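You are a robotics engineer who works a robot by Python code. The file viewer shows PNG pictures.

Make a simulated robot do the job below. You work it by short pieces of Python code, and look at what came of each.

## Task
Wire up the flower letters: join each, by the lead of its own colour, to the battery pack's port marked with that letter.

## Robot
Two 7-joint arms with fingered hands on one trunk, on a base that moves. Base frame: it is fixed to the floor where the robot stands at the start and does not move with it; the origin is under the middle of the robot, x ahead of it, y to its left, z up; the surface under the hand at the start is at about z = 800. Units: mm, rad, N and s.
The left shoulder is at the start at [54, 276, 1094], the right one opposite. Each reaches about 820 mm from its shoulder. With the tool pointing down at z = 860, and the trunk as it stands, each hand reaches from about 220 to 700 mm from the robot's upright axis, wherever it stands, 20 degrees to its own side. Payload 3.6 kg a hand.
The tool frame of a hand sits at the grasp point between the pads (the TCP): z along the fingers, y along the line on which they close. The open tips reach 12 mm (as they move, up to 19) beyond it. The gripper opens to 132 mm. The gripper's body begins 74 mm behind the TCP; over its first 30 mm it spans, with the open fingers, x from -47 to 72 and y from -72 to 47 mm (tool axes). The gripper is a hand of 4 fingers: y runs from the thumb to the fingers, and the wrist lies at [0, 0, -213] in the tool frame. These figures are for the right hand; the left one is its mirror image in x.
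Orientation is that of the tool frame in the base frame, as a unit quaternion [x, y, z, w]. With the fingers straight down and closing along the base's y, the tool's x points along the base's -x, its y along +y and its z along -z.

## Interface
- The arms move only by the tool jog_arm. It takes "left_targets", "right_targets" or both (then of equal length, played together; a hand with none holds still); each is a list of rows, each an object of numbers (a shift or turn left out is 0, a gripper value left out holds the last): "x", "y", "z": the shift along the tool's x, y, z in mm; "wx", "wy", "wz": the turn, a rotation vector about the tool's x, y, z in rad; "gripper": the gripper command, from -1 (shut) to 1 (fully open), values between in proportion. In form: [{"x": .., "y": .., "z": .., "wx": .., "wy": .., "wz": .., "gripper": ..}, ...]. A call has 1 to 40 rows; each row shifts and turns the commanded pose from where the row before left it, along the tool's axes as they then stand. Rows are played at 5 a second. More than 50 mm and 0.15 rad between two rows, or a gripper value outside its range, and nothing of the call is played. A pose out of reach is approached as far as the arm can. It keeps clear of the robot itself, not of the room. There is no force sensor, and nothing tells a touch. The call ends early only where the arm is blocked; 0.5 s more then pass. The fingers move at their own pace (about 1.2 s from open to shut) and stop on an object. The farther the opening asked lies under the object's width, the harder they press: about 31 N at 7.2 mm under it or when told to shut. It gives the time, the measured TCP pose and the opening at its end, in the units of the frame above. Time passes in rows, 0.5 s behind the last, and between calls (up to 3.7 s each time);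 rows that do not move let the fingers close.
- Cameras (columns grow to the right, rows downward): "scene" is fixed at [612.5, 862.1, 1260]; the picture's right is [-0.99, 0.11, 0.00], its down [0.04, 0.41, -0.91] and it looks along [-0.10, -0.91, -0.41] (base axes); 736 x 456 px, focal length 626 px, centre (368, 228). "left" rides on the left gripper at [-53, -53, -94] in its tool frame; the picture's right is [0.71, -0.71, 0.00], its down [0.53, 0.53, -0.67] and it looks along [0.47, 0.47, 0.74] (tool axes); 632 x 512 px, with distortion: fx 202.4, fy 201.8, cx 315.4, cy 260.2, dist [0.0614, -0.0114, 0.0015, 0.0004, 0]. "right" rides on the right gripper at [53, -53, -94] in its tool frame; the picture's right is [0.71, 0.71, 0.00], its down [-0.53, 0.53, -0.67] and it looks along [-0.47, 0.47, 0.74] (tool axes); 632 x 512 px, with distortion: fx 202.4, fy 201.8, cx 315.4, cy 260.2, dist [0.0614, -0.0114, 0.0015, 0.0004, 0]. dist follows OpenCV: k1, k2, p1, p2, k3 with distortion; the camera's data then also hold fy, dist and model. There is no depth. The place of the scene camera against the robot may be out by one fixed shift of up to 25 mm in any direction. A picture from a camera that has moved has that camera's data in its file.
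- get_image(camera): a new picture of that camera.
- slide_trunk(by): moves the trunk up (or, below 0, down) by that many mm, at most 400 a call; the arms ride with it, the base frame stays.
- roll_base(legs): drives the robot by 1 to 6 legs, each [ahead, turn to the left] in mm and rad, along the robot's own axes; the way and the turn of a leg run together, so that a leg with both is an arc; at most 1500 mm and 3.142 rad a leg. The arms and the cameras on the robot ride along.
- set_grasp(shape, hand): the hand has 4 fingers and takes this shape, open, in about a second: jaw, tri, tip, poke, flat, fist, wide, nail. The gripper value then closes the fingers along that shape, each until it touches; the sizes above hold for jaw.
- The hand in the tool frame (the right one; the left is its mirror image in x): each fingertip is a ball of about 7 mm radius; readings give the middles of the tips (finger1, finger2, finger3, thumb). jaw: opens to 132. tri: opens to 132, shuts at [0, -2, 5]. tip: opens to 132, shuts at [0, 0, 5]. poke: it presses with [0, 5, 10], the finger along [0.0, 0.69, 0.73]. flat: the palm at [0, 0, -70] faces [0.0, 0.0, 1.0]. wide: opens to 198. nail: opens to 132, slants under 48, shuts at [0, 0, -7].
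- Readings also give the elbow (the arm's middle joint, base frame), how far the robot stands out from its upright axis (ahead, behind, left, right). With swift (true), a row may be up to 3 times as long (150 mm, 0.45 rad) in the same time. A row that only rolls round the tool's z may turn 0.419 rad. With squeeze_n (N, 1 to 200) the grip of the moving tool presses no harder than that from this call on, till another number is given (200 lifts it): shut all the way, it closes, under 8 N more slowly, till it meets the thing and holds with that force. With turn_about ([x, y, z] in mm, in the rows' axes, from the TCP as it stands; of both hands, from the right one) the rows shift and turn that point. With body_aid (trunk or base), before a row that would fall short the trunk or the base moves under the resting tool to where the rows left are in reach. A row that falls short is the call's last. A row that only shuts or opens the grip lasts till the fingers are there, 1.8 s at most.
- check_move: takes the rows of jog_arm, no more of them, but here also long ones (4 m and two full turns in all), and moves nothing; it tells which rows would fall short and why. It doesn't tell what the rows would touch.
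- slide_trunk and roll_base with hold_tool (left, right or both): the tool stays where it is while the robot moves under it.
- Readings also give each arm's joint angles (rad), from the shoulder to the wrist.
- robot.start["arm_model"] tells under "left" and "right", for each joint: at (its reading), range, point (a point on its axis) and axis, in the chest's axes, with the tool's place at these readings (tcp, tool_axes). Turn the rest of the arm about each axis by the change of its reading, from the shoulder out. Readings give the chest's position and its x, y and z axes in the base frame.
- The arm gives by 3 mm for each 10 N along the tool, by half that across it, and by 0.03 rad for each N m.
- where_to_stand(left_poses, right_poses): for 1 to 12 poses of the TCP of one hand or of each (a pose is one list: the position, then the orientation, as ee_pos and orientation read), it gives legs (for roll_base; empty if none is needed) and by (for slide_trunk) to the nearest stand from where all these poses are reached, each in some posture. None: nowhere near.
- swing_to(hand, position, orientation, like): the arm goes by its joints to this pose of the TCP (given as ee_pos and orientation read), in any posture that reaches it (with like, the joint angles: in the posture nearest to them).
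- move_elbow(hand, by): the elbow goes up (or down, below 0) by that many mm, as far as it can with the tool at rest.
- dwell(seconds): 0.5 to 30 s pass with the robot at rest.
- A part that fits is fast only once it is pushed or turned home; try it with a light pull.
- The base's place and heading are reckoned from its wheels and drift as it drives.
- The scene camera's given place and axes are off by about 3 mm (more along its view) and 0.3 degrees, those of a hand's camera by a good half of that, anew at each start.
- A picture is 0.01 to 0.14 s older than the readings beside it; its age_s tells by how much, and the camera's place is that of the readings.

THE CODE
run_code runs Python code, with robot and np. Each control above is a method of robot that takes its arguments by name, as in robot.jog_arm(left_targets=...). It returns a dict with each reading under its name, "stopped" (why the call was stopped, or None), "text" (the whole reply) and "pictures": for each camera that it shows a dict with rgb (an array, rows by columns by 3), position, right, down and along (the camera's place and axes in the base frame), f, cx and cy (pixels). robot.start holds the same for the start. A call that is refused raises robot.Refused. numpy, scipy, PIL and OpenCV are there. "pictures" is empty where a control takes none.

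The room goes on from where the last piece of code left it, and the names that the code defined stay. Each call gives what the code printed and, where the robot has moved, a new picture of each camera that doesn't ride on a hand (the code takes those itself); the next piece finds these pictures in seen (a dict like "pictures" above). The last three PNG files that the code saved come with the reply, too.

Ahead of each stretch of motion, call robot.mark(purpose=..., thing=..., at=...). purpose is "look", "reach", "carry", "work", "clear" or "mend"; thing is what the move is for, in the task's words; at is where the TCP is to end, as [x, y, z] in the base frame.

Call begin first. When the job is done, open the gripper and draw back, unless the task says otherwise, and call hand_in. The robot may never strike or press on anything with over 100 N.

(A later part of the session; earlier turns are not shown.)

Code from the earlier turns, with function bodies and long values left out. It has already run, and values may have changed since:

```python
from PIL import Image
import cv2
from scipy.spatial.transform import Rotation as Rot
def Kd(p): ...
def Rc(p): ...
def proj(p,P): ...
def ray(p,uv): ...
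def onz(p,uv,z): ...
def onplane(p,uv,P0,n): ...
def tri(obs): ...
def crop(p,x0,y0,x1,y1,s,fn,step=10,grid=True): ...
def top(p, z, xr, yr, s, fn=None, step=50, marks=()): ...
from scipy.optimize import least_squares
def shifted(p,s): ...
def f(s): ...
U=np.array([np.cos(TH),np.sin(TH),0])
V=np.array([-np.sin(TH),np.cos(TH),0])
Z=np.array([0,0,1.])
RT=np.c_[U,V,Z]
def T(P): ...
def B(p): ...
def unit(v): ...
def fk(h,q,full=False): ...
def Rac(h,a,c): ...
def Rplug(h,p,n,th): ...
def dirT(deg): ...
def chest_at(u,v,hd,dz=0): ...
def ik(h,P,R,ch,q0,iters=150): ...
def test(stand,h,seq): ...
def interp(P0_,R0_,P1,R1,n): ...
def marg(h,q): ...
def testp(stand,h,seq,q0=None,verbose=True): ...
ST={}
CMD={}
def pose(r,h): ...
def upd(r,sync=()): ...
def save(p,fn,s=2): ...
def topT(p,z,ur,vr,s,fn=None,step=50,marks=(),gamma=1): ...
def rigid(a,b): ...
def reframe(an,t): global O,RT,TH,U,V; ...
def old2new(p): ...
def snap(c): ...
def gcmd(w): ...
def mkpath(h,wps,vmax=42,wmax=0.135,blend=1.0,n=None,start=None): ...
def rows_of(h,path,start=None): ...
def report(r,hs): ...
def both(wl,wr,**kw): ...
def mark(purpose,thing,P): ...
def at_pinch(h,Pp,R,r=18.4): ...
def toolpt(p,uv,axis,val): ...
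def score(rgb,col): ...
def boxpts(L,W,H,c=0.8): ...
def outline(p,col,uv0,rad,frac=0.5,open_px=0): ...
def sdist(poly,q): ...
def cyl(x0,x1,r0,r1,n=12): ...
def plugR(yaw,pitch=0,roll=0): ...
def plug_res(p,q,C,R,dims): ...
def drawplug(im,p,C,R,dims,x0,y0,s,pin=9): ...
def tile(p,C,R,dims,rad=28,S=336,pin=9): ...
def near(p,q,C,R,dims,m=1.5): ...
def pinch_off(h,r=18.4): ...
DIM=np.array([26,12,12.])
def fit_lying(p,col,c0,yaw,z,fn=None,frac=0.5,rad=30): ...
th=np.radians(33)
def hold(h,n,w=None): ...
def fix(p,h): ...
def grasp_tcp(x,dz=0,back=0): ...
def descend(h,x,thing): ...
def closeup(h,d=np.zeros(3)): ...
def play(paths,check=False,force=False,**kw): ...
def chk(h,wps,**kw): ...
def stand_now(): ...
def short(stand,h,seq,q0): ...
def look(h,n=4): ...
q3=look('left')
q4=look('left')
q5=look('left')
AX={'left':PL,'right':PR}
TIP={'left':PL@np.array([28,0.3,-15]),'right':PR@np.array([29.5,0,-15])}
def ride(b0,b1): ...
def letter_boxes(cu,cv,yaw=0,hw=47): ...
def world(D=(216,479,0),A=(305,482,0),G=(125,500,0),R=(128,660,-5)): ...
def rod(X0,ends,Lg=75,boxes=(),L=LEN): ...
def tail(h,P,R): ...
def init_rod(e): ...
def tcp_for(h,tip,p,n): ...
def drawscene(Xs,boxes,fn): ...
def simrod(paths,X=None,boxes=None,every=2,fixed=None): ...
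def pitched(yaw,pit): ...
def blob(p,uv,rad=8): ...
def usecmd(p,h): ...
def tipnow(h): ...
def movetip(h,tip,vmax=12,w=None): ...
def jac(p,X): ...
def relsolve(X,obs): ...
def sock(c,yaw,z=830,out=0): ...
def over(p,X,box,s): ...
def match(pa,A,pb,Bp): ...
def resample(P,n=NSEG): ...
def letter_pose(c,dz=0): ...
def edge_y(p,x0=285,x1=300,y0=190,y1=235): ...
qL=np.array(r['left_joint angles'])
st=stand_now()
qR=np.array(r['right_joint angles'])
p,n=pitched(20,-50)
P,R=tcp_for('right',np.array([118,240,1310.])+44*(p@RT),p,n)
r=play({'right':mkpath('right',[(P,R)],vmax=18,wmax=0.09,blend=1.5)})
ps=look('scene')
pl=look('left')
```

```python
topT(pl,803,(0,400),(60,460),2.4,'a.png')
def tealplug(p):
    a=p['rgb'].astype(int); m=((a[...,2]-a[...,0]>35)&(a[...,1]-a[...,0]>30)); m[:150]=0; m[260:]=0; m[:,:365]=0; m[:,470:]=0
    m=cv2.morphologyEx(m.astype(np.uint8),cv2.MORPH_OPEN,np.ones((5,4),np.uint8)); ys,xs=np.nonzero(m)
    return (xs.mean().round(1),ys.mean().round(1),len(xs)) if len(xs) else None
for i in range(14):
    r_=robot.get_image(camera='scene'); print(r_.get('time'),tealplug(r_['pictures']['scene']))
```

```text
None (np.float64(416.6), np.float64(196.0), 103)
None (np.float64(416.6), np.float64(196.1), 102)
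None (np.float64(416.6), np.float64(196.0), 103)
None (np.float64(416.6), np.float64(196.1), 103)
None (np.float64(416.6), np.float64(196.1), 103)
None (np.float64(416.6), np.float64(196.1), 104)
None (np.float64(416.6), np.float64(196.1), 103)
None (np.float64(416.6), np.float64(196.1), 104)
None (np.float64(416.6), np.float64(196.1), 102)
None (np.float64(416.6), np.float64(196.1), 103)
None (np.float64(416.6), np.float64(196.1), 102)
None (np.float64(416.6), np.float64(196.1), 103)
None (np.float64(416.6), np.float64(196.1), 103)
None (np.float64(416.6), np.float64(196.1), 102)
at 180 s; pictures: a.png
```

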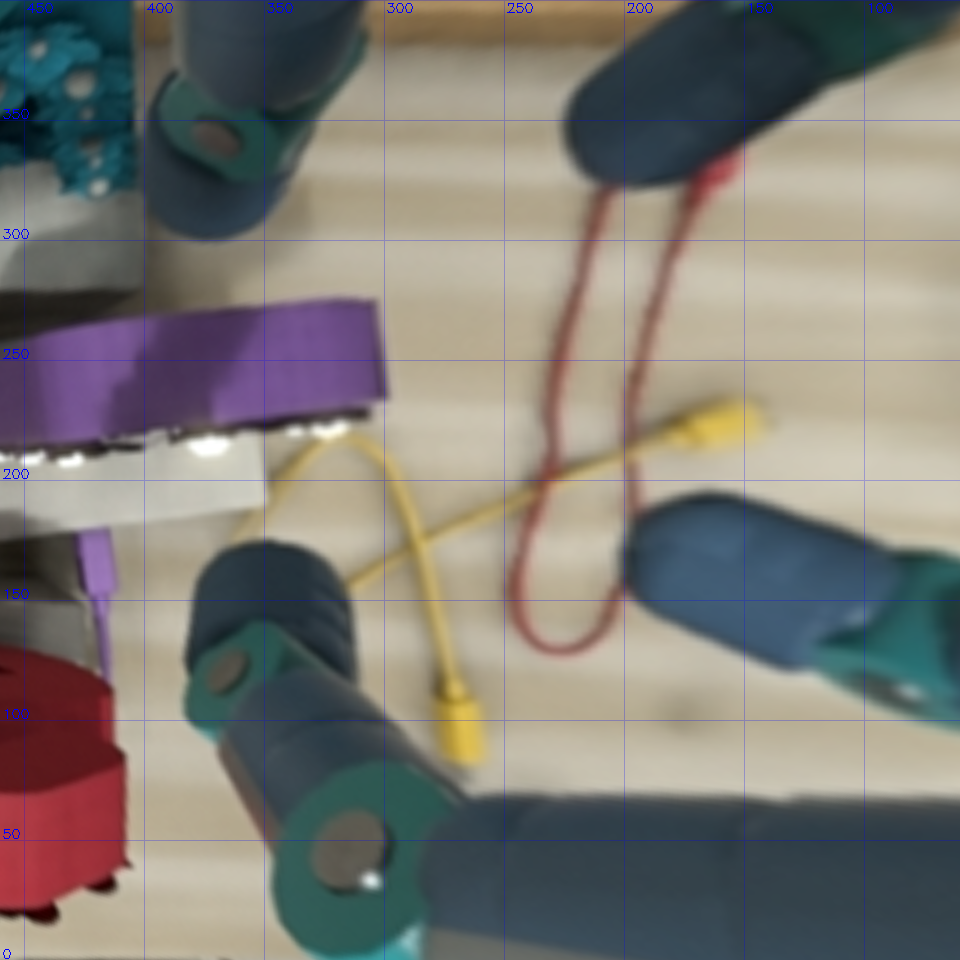

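```python
ps=look('scene',8); crop(ps,396,165,438,220,18,'a.png',5)
for v in (210,232,250):
    print(v,T(onplane(ps,np.array([416.6,196.]),B([0,v,0]),V)).round(1))
print(DIM,AX,TIP)
```

```text
210 [100.  210.  883.2]
232 [ 96.2 232.  891.7]
250 [ 93.1 250.  898.8]
[26. 12. 12.] {'left': array([[-0.4, -0.7, -0.6],
       [-0.4,  0.7, -0.6],
       [ 0.8,  0. , -0.5]]), 'right': array([[ 0.4, -0.7,  0.6],
       [-0.4, -0.7, -0.6],
       [ 0.8,  0. , -0.5]])} {'left': array([-2.7, -2.3, 33. ]), 'right': array([ 2.5, -2.5, 32.9])}
at 180 s; pictures: a.png
```

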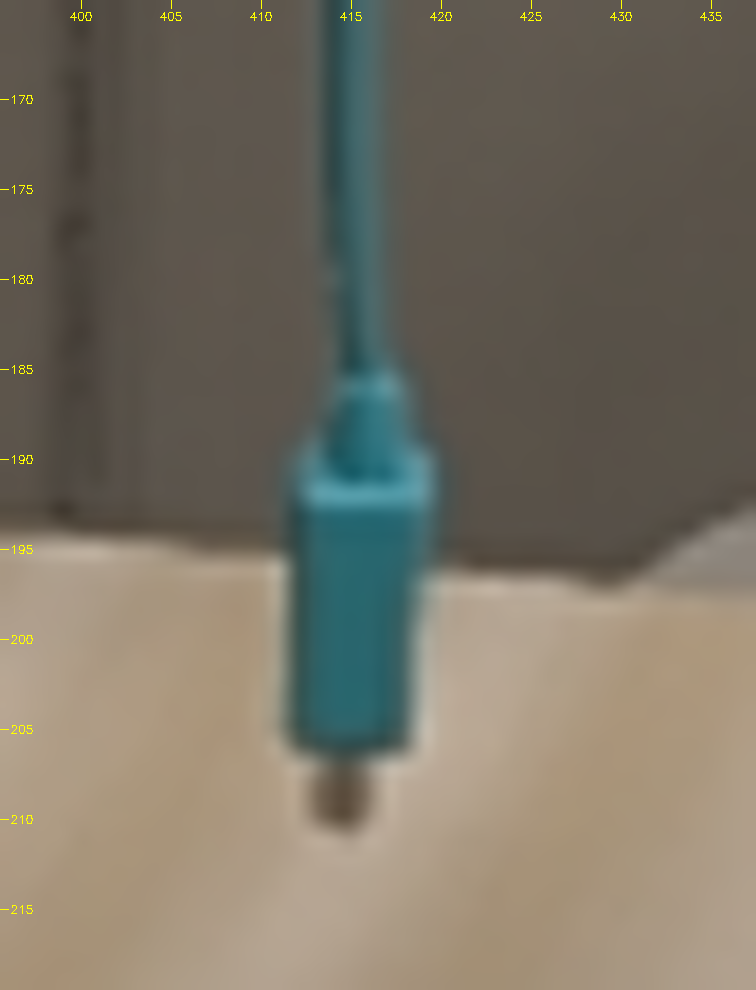

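```python
psT=ps
nd=dirT(88); tip0=np.array([96,232,866.])
P1,R1=tcp_for('left',tip0+60*(nd@RT)+[0,0,45],-Z,nd)
P0,R0=CMD['left']
Pm=B([150,365,1040]); Rm=interp(P0,R0,P1,R1,2)[0][1]
print(T(P1)); 
mark('reach','teal lead, free plug',P1)
r=play({'left':mkpath('left',[(Pm,Rm,54),(P1,R1,50)],vmax=32,blend=1.3)})
report(r,['left'])
```

```text
[ 98.9 306.9 940.6]
left tcp [ 99.1 309.8 940.3] err [ 0.1  2.9 -0.3] rot [ 5.  0. -2.] gap 48.9 q [ 1.47  1.05 -1.17  2.23 -1.46  1.    2.35] el [  85.  714. 1118.]
left tcp [ 99.1 309.8 940.3] err [ 0.1  2.9 -0.3] rot [ 5.  0. -2.] gap 48.9 q [ 1.47  1.05 -1.17  2.23 -1.46  1.    2.35] el [  85.  714. 1118.]
at 184 s; pictures: scene
```

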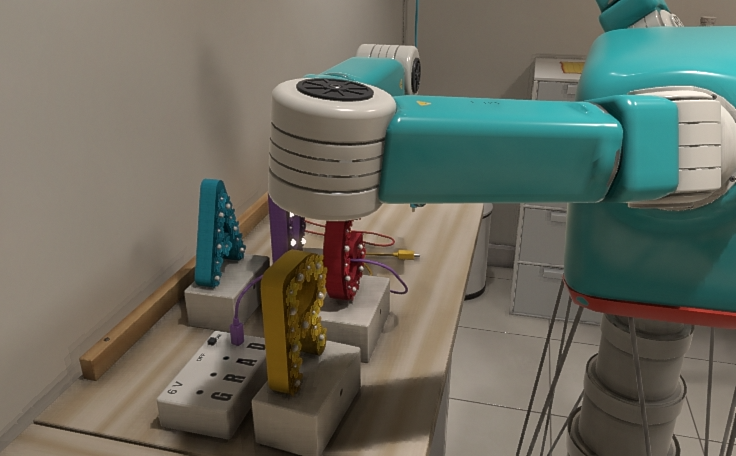

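```python
pl1=look('left',6); ps=look('scene')
save(pl1,'a.png'); crop(pl1,270,170,370,290,9,'b.png',10); save(ps,'c.png')
print(proj(pl1,B([96,232,889])))
```

```text
[[316.5 225.4]]
at 184 s; pictures: a.png, b.png, c.png
```

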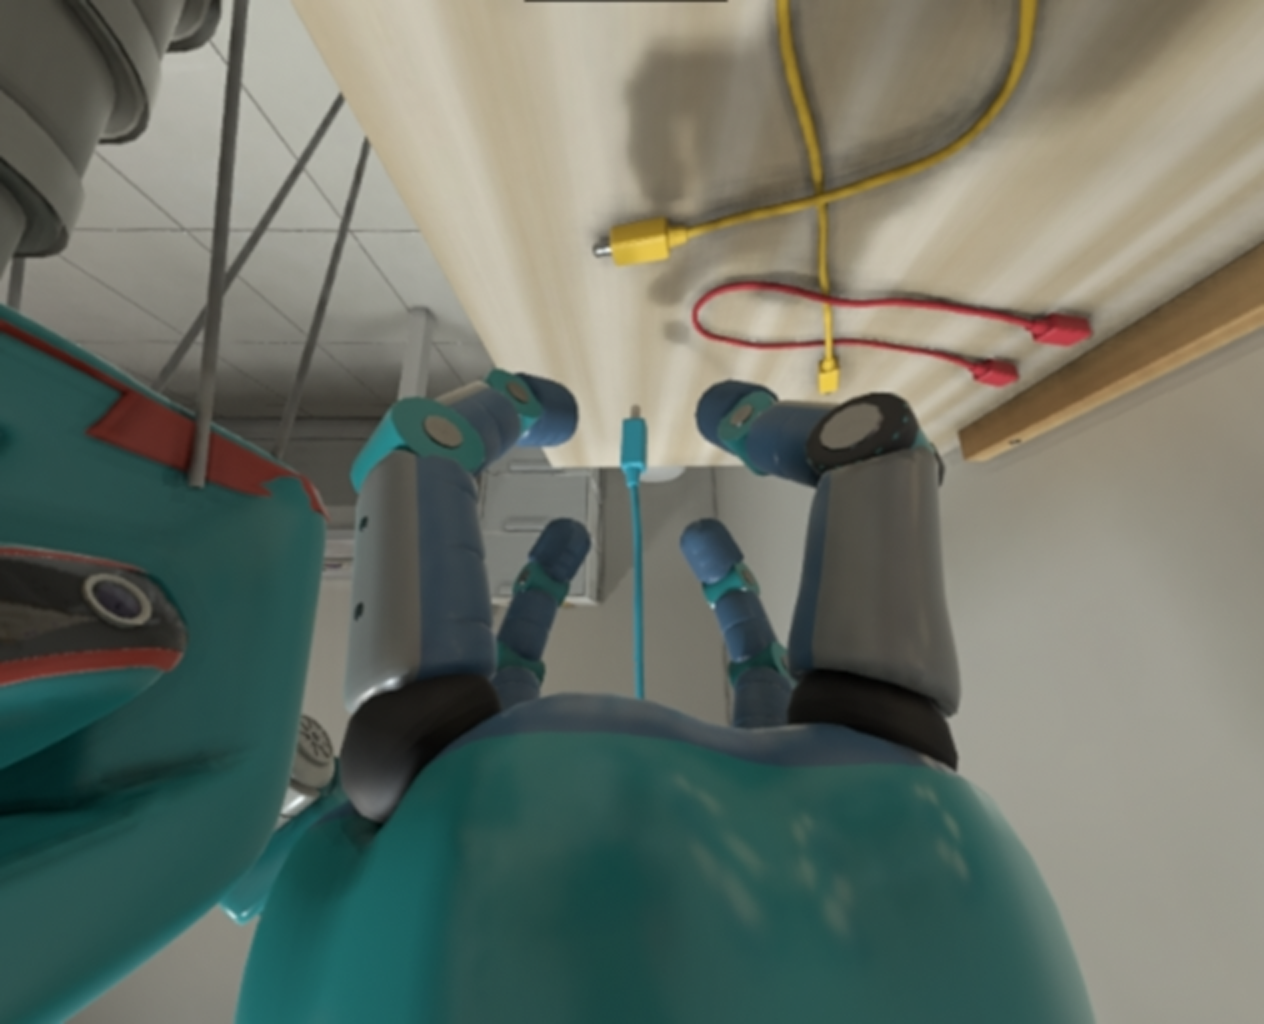

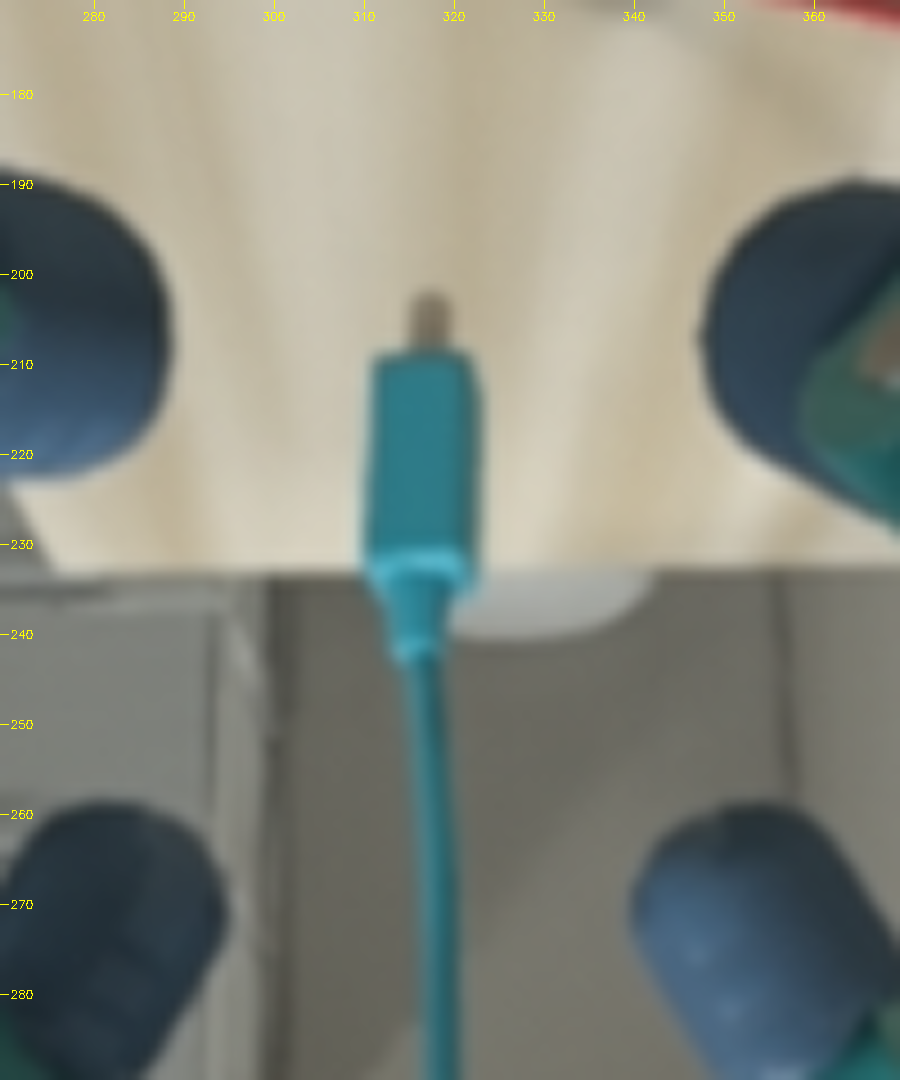

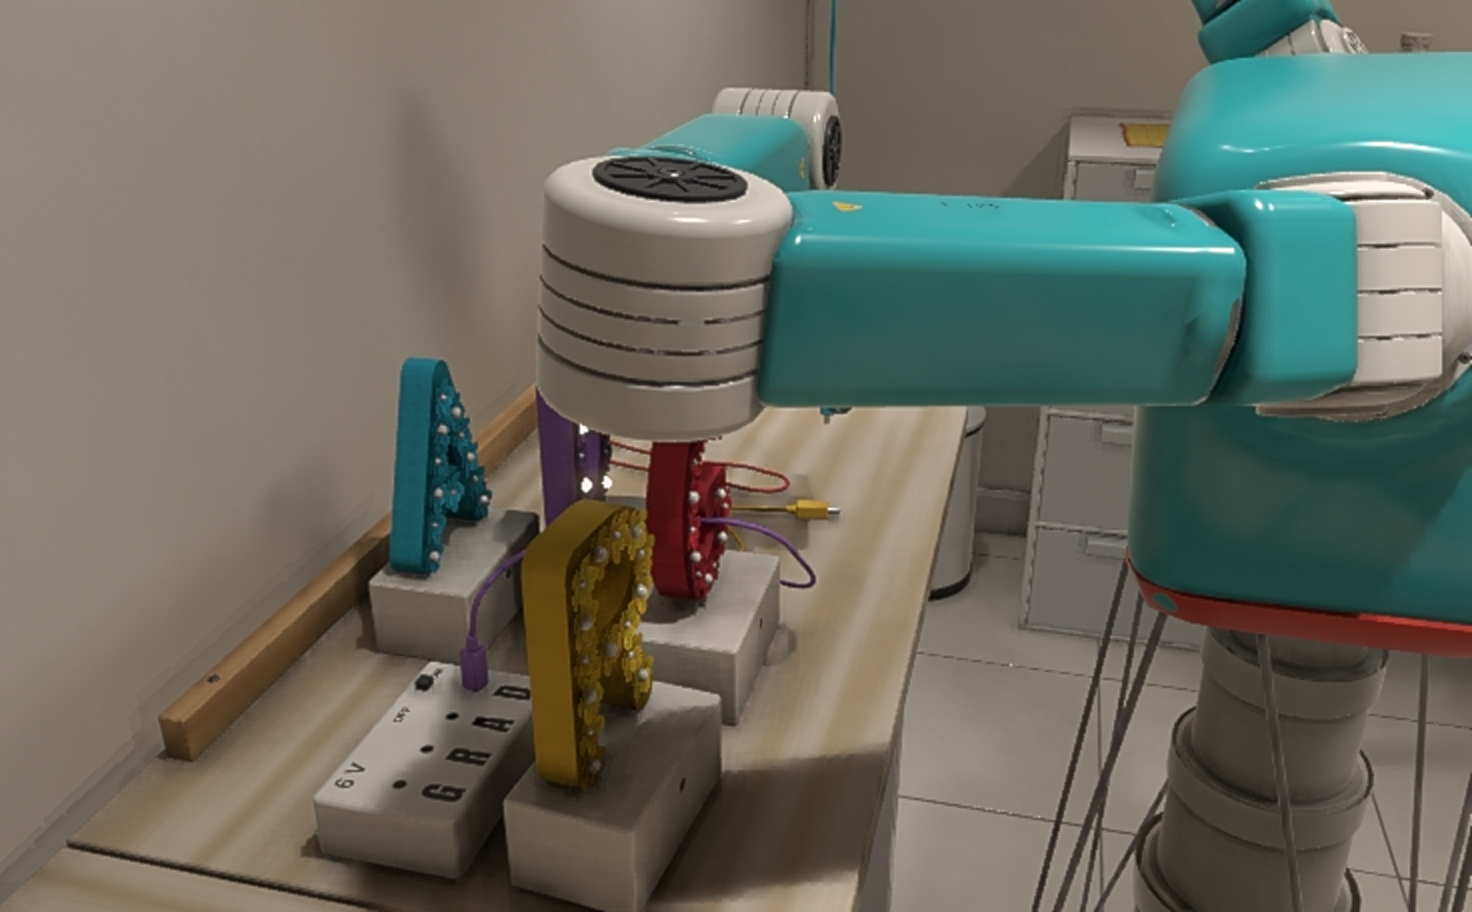

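```python
def hangR(x): # x: u,v,z, tilt about V, tilt about U, roll(deg, direction of n)
    n=dirT(x[5]); R=np.c_[-Z,np.cross(n,-Z),n]
    return Rot.from_rotvec(np.radians(V*x[3]+U*x[4])).as_matrix()@R
def fit_hang(pics,col,x0,tips=(),frac=0.5,rad=34,prior=(5,5,5),fn=None):
    x=np.array(x0,float); qs0=[outline(p,col,proj(p,B(x[:3]))[0],rad,frac) for p in pics]
    for m in (5,3,1.5,1.0):
        qs=[near(p,q,B(x[:3]),hangR(x),DIM,m) for p,q in zip(pics,qs0)]
        def res(x):
            o=[plug_res(p,q,B(x[:3]),hangR(x),DIM) for p,q in zip(pics,qs)]
            for p,uv,w in tips: o.append((proj(p,B(x[:3])+hangR(x)[:,0]*23.0)[0]-uv)*w)
            o.append((x[3:]-np.array(x0[3:]))/np.array(prior)*0.5)
            return np.concatenate(o)
        s=least_squares(res,x,loss='soft_l1',f_scale=0.3); x=s.x
    print('x',x.round(1),'rms',np.sqrt(np.mean(s.fun**2)).round(2),[len(q) for q in qs])
    if fn: Image.fromarray(np.hstack([tile(p,B(x[:3]),hangR(x),DIM,rad=rad,S=600) for p in pics])).save(fn)
    return x
x=fit_hang([pl1],'teal',[96,228,885,0,0,100],tips=[(pl1,np.array([317.5,202.]),2)],fn='a.png')
x2=fit_hang([pl1],'teal',[96,228,885,0,0,100],tips=[(pl1,np.array([317.5,202.]),2),(psT,np.array([414.5,210.7]),2)])
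print(tri([(pl1,np.array([317.5,202.])),(psT,np.array([414.5,210.7]))]),T(tri([(pl1,np.array([317.5,202.])),(psT,np.array([414.5,210.7]))])[0]))
print(T(pl1['tcp'][0]),T(CMD['left'][0]))
topT(pl1,803,(40,400),(100,400),2.6,'b.png')
```

```text
x [ 95.6 219.1 880.1  -2.7  11.1  89. ] rms 0.36 [152]
x [ 95.7 221.1 881.1  -2.8  11.2  89. ] rms 0.66 [153]
(array([417. , -50.2, 871.2]), [array([-0.4,  0.6]), array([-0.3,  0.3])]) [ 97.  245.4 871.2]
[ 99.6 306.3 938.5] [ 98.9 306.9 940.6]
at 184 s; pictures: a.png, b.png
```

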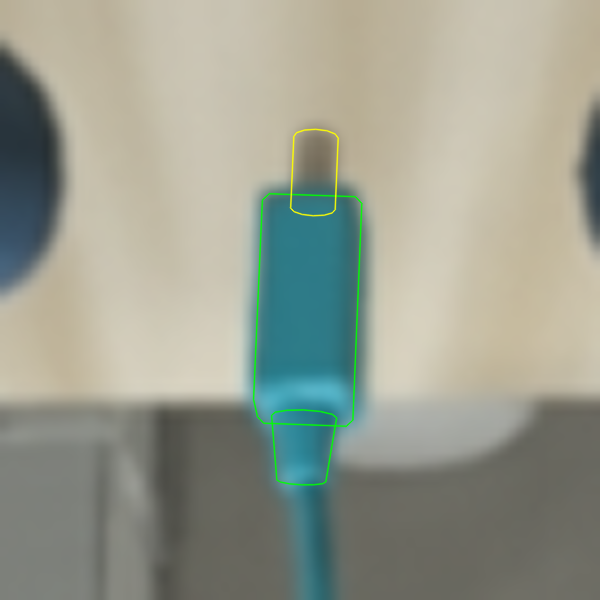

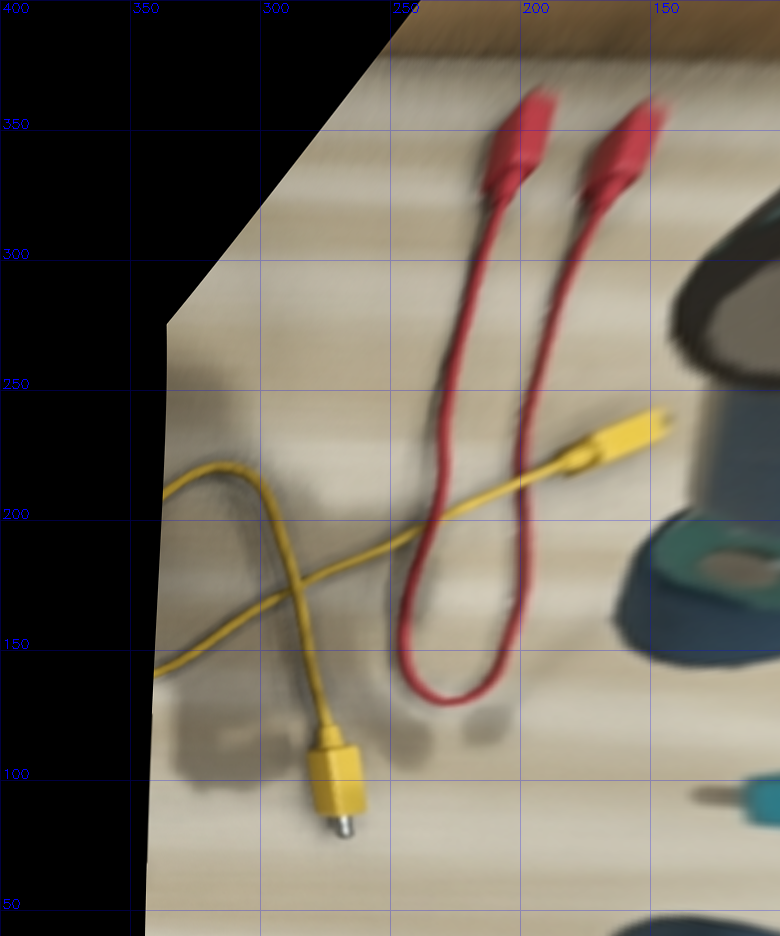

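```python
nd=dirT(91); tip0=np.array([95.5,232,865.])
P2,R2=tcp_for('left',tip0+20*(nd@RT),-Z,nd)
mark('reach','teal lead, free plug',P2)
r=play({'left':mkpath('left',[(P2,R2,46)],vmax=20)})
report(r,['left'])
pl2=look('left',6)
crop(pl2,270,170,370,290,9,'b.png',10)
```

```text
left tcp [ 94.9 265.3 894.3] err [-0.3 -1.7 -0.3] rot [-5.  1. -1.] gap 43.8 q [ 1.44  0.88 -1.26  2.2  -1.71  0.96  2.56] el [ 107.  671. 1086.]
left tcp [ 94.9 265.3 894.3] err [-0.3 -1.7 -0.3] rot [-5.  1. -1.] gap 43.8 q [ 1.44  0.88 -1.26  2.2  -1.71  0.96  2.56] el [ 107.  671. 1086.]
at 185 s; pictures: scene, b.png
```

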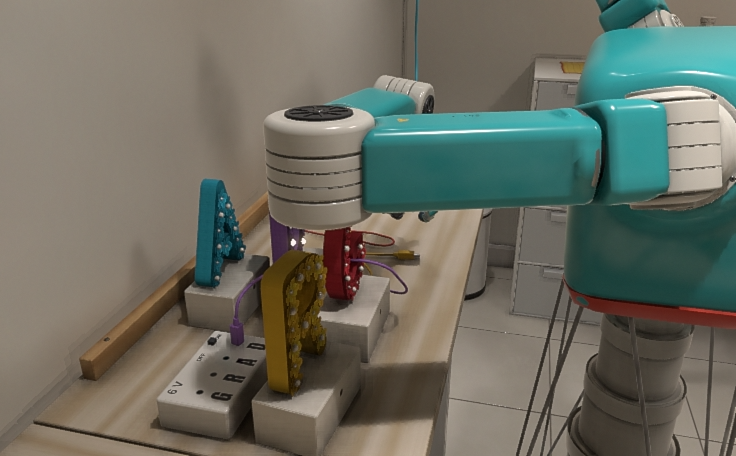

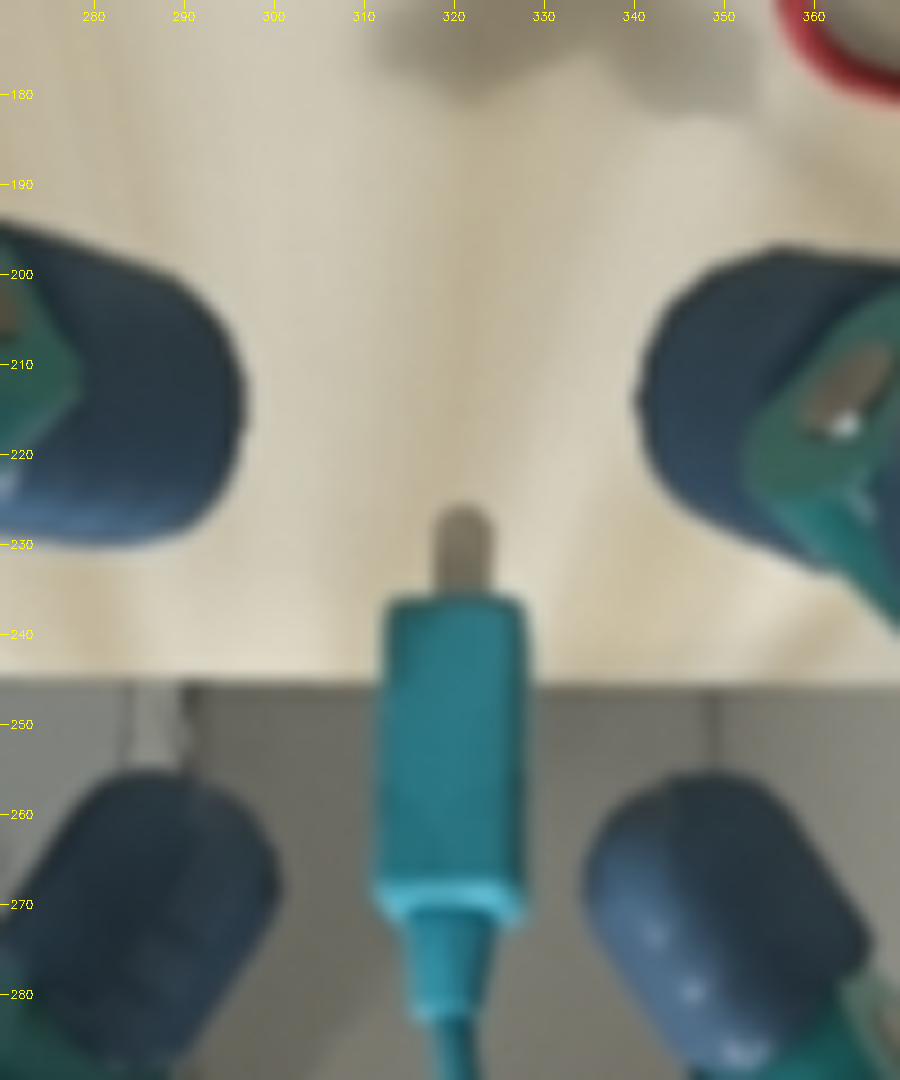

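```python
pl2=look('left',6); crop(pl2,295,215,345,295,13,'b.png',5); crop(pl1,295,190,345,255,15,'a.png',5)
for nm,(a,b) in {'meas':(pl1,pl2),'cmd':(usecmd(pl1,'left'),usecmd(pl2,'left'))}.items():
    print(nm,T(a['tcp'][0]),T(b['tcp'][0]))
    for k,u1,u2 in [('tip',(317.5,202.),(321,225.6)),('front edge',(316.3,208.7),(320,235.8)),('back edge',(315.6,230.8),(319,267.7)),('tail',(315.6,242.8),(319,283))]:
        X,res=tri([(a,np.array(u1)),(b,np.array(u2))]); print(' ',k,T(X).round(1),res)
    x=fit_hang([a,b],'teal',[96,232,887,0,0,100],tips=[(a,np.array([317.5,202.]),2),(b,np.array([321,225.6]),2)],frac=0.4,fn='c.png')
```

```text
meas [ 99.6 306.3 938.5] [ 94.5 264.9 893.8]
  tip [ 97.1 242.  868.6] [array([-0.1,  0.1]), array([ 0.2, -0.1])]
  front edge [ 96.2 246.6 878.5] [array([-0.1,  0.1]), array([ 0.1, -0.1])]
  back edge [ 95.5 247.5 901.8] [array([-0.2,  0.1]), array([ 0.3, -0.1])]
  tail [ 95.5 241.3 911.2] [array([ 0., -0.]), array([-0.,  0.])]
x [ 96.  233.9 888.7  -0.9   9.3  89.7] rms 0.56 [163, 215]
cmd [ 98.9 306.9 940.6] [ 95.2 267.  894.6]
  tip [ 97.3 235.3 865.8] [array([ 0.8, -0.5]), array([-1.1,  0.6])]
  front edge [ 96.3 240.5 876.4] [array([ 0.8, -0.5]), array([-1.1,  0.6])]
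  back edge [ 95.6 242.6 901.2] [array([ 0.7, -0.3]), array([-1. ,  0.4])]
  tail [ 95.6 236.8 911.2] [array([ 0.9, -0.3]), array([-1.2,  0.4])]
x [ 96.5 236.7 890.5  -1.1   1.1  89.4] rms 0.9 [154, 210]
at 185 s; pictures: b.png, a.png, c.png
```

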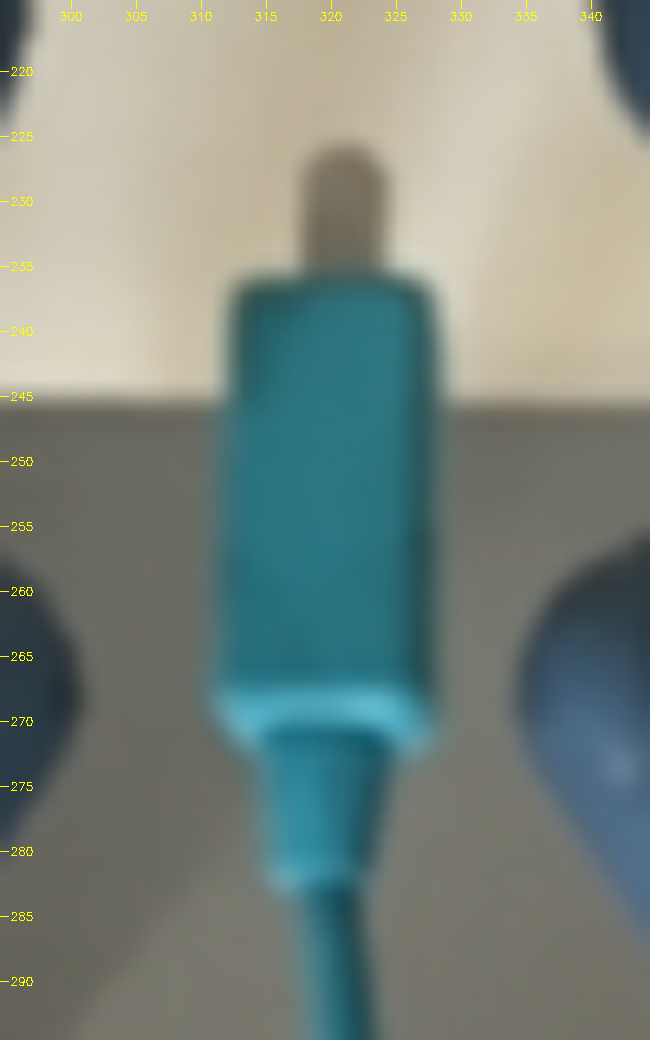

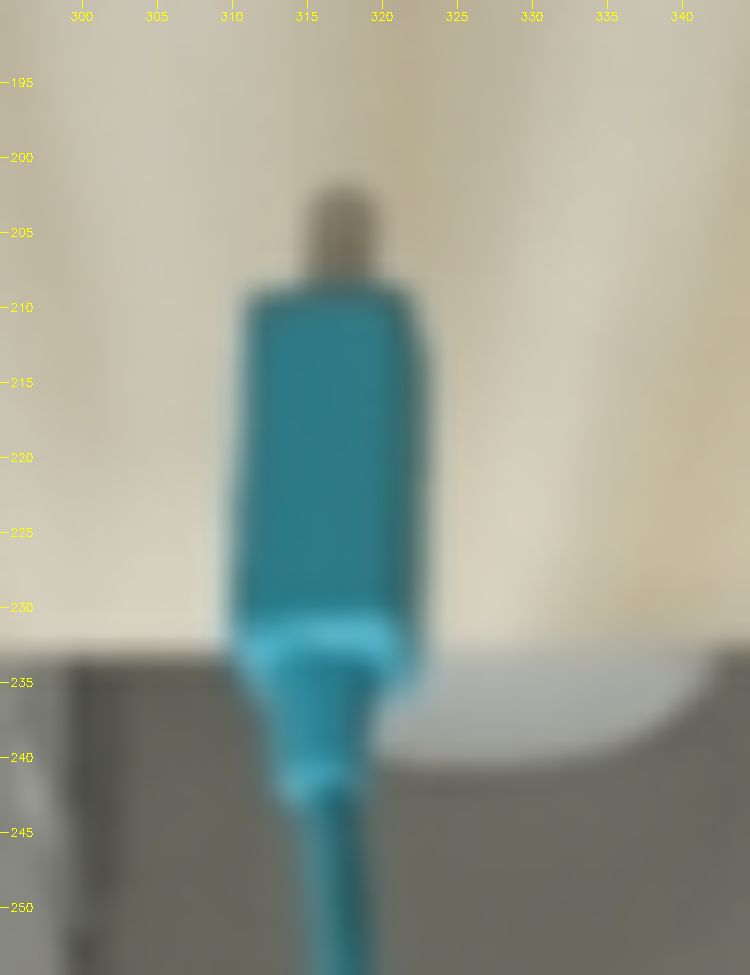

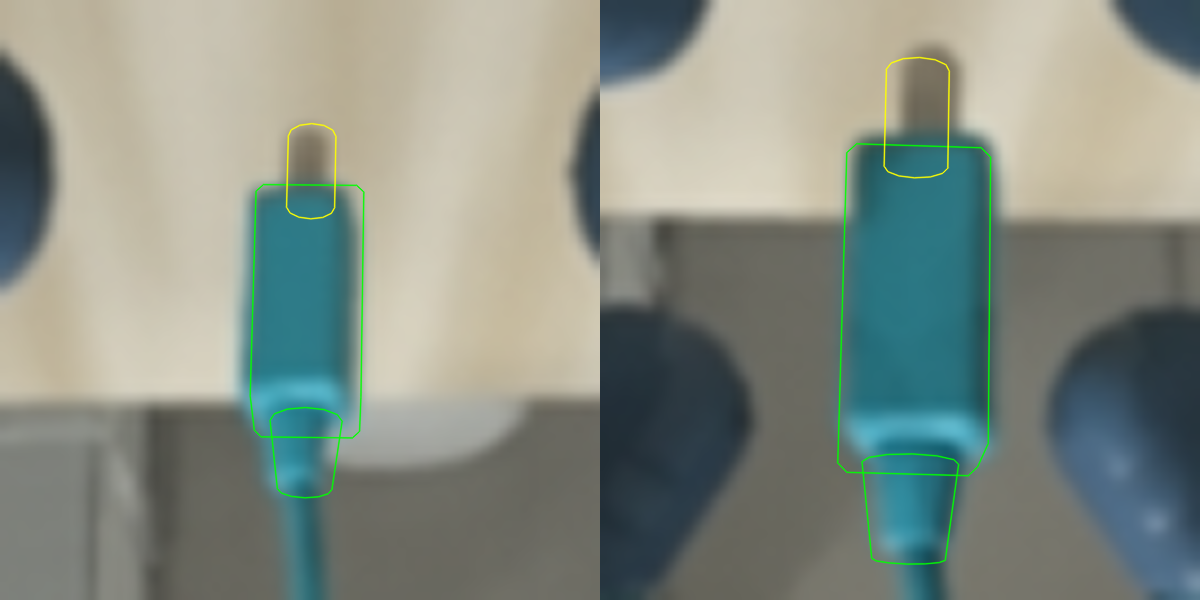

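```python
for k,v in list(globals().items()):
    if isinstance(v,dict) and 'rgb' in v and 'tcp' in v:
        try: print(k,T(v['tcp'][0]).round(),'L' if np.dot(v['right'],v['tcp'][1][:,1])<0 else 'R',end=' | ')
        except Exception as e: pass
```

```text
a [ 99. 307. 941.] L | b [ 95. 267. 895.] L | g [126. 385. 853.] R | p2 [246.  38. 872.] R | p3 [265.  41. 832.] R | p4 [261.  37. 824.] R | p5 [262.  38. 859.] R | q1 [257.  84. 861.] L | q2 [257.  84. 861.] L | q3 [253.  83. 860.] L | p6 [234. -77. 901.] R | q4 [265.  72. 826.] L | q5 [268.  78. 861.] L | p7 [233. -77. 901.] R | q6 [ 241.  271. 1074.] L | p8 [ 279.  114. 1061.] R | q7 [234. 625. 898.] L | p9 [298. 336. 914.] R | qc [227. 453. 975.] L | q8 [239. 623. 873.] L | q9 [237. 623. 867.] L | q10 [235. 623. 862.] L | q11 [238. 624. 861.] L | q12 [237. 625. 862.] L | pr [ 183.  252. 1261.] R | q13 [ 229.  491. 1026.] L | p13 [125. 385. 852.] R | pc [125. 384. 853.] R | q14 [227. 492. 974.] L | q15 [225. 431. 976.] L | p15 [126. 385. 853.] R | pl [ 225.  449. 1051.] L | p16 [157. 397. 853.] R | q16 [225. 431. 976.] L | p17 [161. 397. 855.] R | q17 [225. 431. 976.] L | p18 [166. 399. 854.] R | q18 [225. 430. 976.] L | p19 [171. 400. 853.] R | q19 [225. 431. 976.] L | p20 [172. 401. 853.] R | p21 [171. 401. 853.] R | q22 [228. 451. 976.] L | p22 [219. 269. 860.] R | p23 [229. 277. 826.] R | q24 [ 225.  449. 1051.] L | p24 [346. 301. 931.] R | q25 [ 225.  449. 1051.] L | p25 [ 276.  268. 1113.] R | pl1 [100. 306. 939.] L | pl2 [ 95. 265. 894.] L |
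at 185 s; pictures: none, as the robot has not moved
```

```python
a=crop(q4,290,200,350,300,10,'x.png',5); b=crop(q5,290,200,350,300,10,'x.png',5); c=crop(pl2,290,200,350,300,10,'x.png',5)
Image.fromarray(np.hstack([a,b,c])).save('a.png')
a=crop(q3,290,200,350,310,10,'x.png',5)
Image.fromarray(a).save('b.png')
for p in (q3,q4,pl2): print(T(p['position']).round(1),(p['along']@RT).round(3),T(p['tcp'][0]).round(1))
```

```text
[215.1  88.7 974.4] [ 0.3 -0.  -1. ] [253.2  83.5 859.8]
[226.7  68.6 940.4] [ 0.3  0.  -1. ] [264.7  72.4 825.8]
[ 90.8 379.6 931.7] [ 0.  -1.  -0.3] [ 94.5 264.9 893.8]
at 185 s; pictures: a.png, x.png, b.png
```

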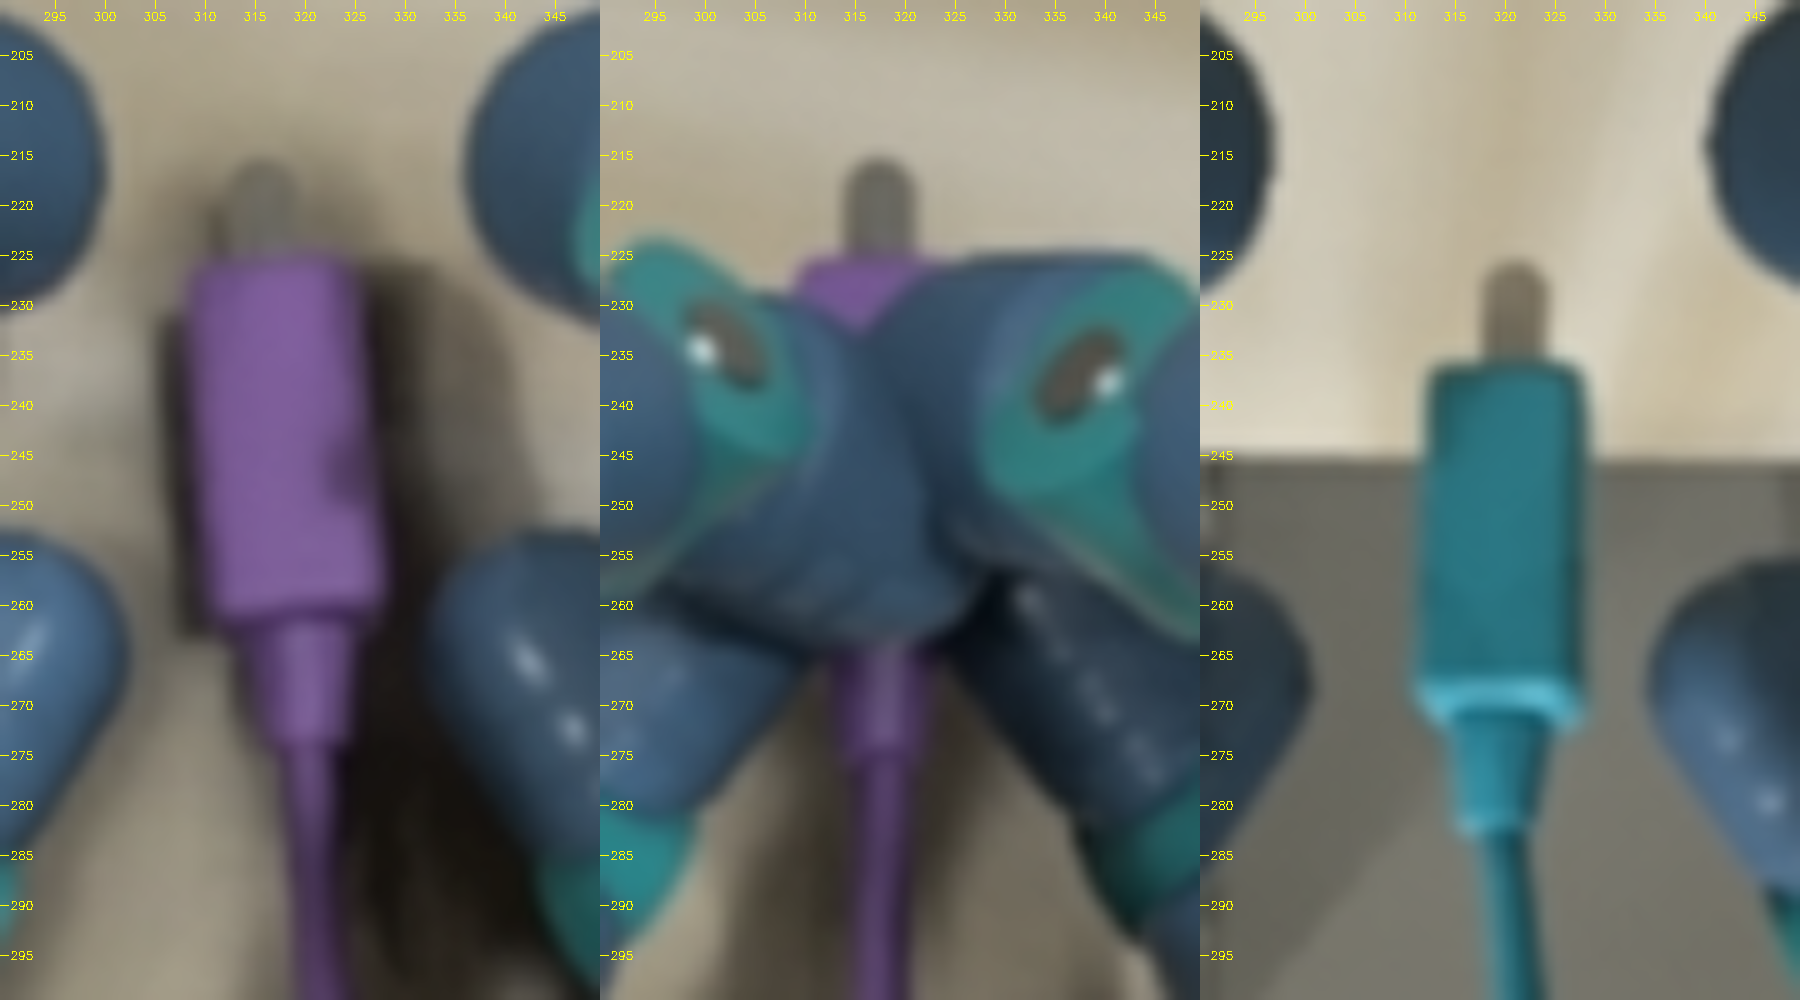

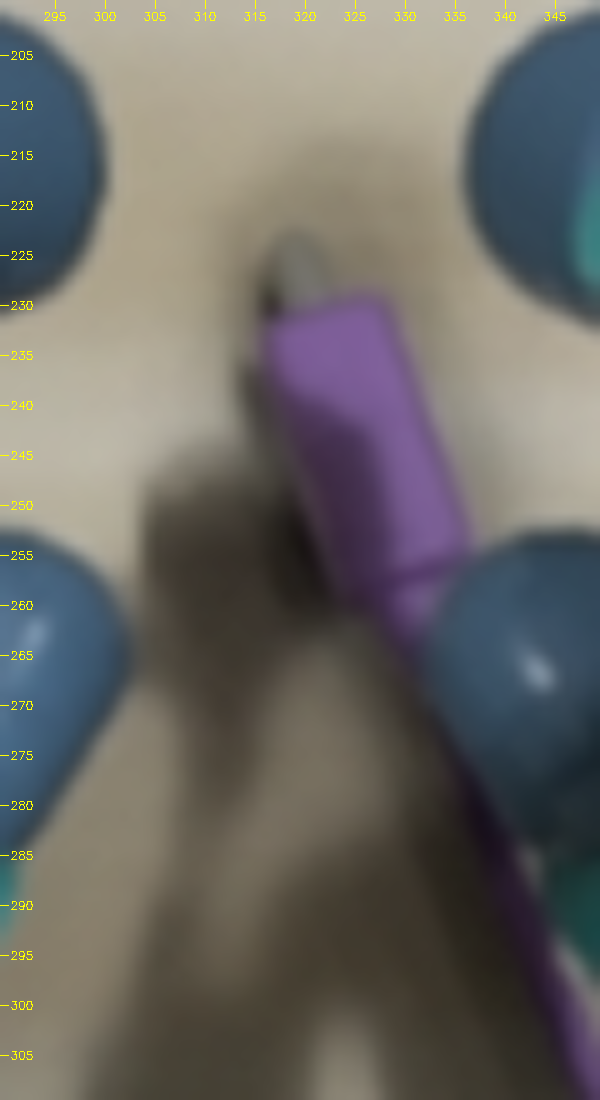

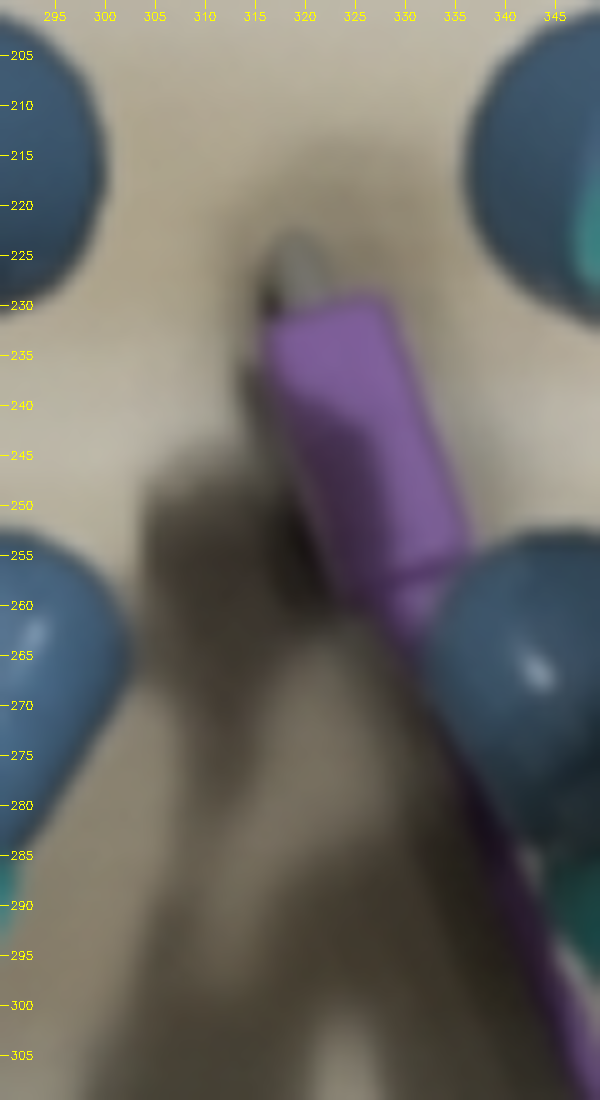

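```python
def pl_coords(p,n,ys,d,x=318):
    # positions along the plug of the features at pixel rows ys, if the axis lies d from the camera along -n
    out=[]
    for y,hh in ys:
        X=onplane(p,np.array([x,y]),p['position']-n*(d-hh),n); out.append(X)
    return np.array(out)
Xr=pl_coords(q4,Z,[(215.5,0),(225.0,6),(260.5,6),(274,3)],T(q4['position'])[2]-806); pr_=unit(Xr[1]-Xr[2]); sr=(Xr-q4['position'])@pr_; print('ref',sr.round(1),np.diff(sr).round(1),(sr[0]-sr[-1]).round(1))
nd=dirT(91)
for p,ys in [(pl2,[(225.6,0),(235.8,6),(267.5,6),(280.7,3)]),(pl1,[(201.9,0),(208.7,6),(230.7,6),(240.7,3)])]:
  for v in (228,232,236,240,244):
    d=T(p['position'])[1]-v; X=pl_coords(p,nd,ys,d); s=(X-p['position'])@(-Z); print(v,round(d,1),s.round(1),np.diff(s).round(1),(s[0]-s[-1]).round(1))
```

```text
ref [69.8 59.5 34.2 25.7] [-10.3 -25.4  -8.4] 44.1
228 151.6 [69.4 58.1 33.1 23.8] [-11.3 -25.1  -9.3] 45.6
232 147.6 [67.6 56.6 32.2 23.1] [-11.  -24.4  -9.1] 44.5
236 143.6 [65.7 55.  31.3 22.5] [-10.8 -23.7  -8.8] 43.3
240 139.6 [63.9 53.4 30.4 21.8] [-10.6 -23.   -8.5] 42.1
244 135.6 [62.1 51.8 29.5 21.2] [-10.3 -22.3  -8.3] 40.9
228 192.8 [117.4 106.   81.6  72.1] [-11.5 -24.4  -9.5] 45.3
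232 188.8 [115.  103.7  79.9  70.6] [-11.3 -23.9  -9.3] 44.4
236 184.8 [112.6 101.4  78.1  69.1] [-11.1 -23.3  -9. ] 43.5
240 180.8 [110.1  99.2  76.4  67.6] [-11.  -22.8  -8.8] 42.6
244 176.8 [107.7  96.9  74.6  66. ] [-10.8 -22.3  -8.6] 41.7
at 185 s; pictures: none, as the robot has not moved
```

```python
pc2=usecmd(pl2,'left'); nd=dirT(91)
apex=onplane(pc2,np.array([321,225.6]),pc2['position']-nd*147,nd); cen=onplane(pc2,np.array([319.9,254]),pc2['position']-nd*147,nd)
print(T(apex),T(cen))
nd=dirT(95); R3=Rplug('left',-Z,nd,th)
P3=np.array([cen[0],cen[1],apex[2]])+Z*30.8+nd*16.0
print(T(P3),T(CMD['left'][0]))
mark('reach','teal lead, free plug',P3)
r=play({'left':mkpath('left',[(P3,R3,34)],vmax=6,wmax=0.05)})
report(r,['left'])
```

```text
[ 98.2 234.6 864.9] [ 97.2 234.6 888.4]
[ 95.8 250.5 895.7] [ 95.2 267.  894.6]
left tcp [ 95.4 251.  895.6] err [-0.5  0.5 -0.1] rot [-1. -1. -3.] gap 34.4 q [ 1.48  0.83 -1.29  2.19 -1.77  0.96  2.7 ] el [ 114.  655. 1092.]
left tcp [ 95.4 251.  895.6] err [-0.5  0.5 -0.1] rot [-1. -1. -3.] gap 34.4 q [ 1.48  0.83 -1.29  2.19 -1.77  0.96  2.7 ] el [ 114.  655. 1092.]
at 187 s; pictures: scene
```

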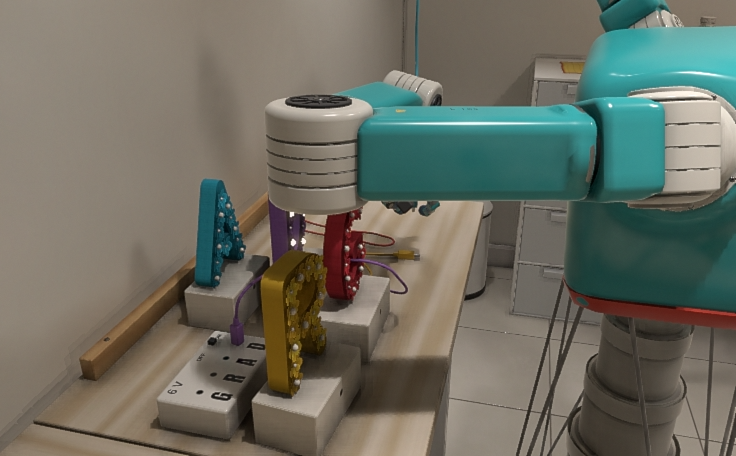

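```python
pl3=look('left',6)
a=crop(q4,290,200,350,300,10,'x.png',5); c=crop(pl3,290,200,350,300,10,'x.png',5)
Image.fromarray(np.hstack([a,c])).save('x.png')
```

```text
at 187 s; pictures: x.png
```

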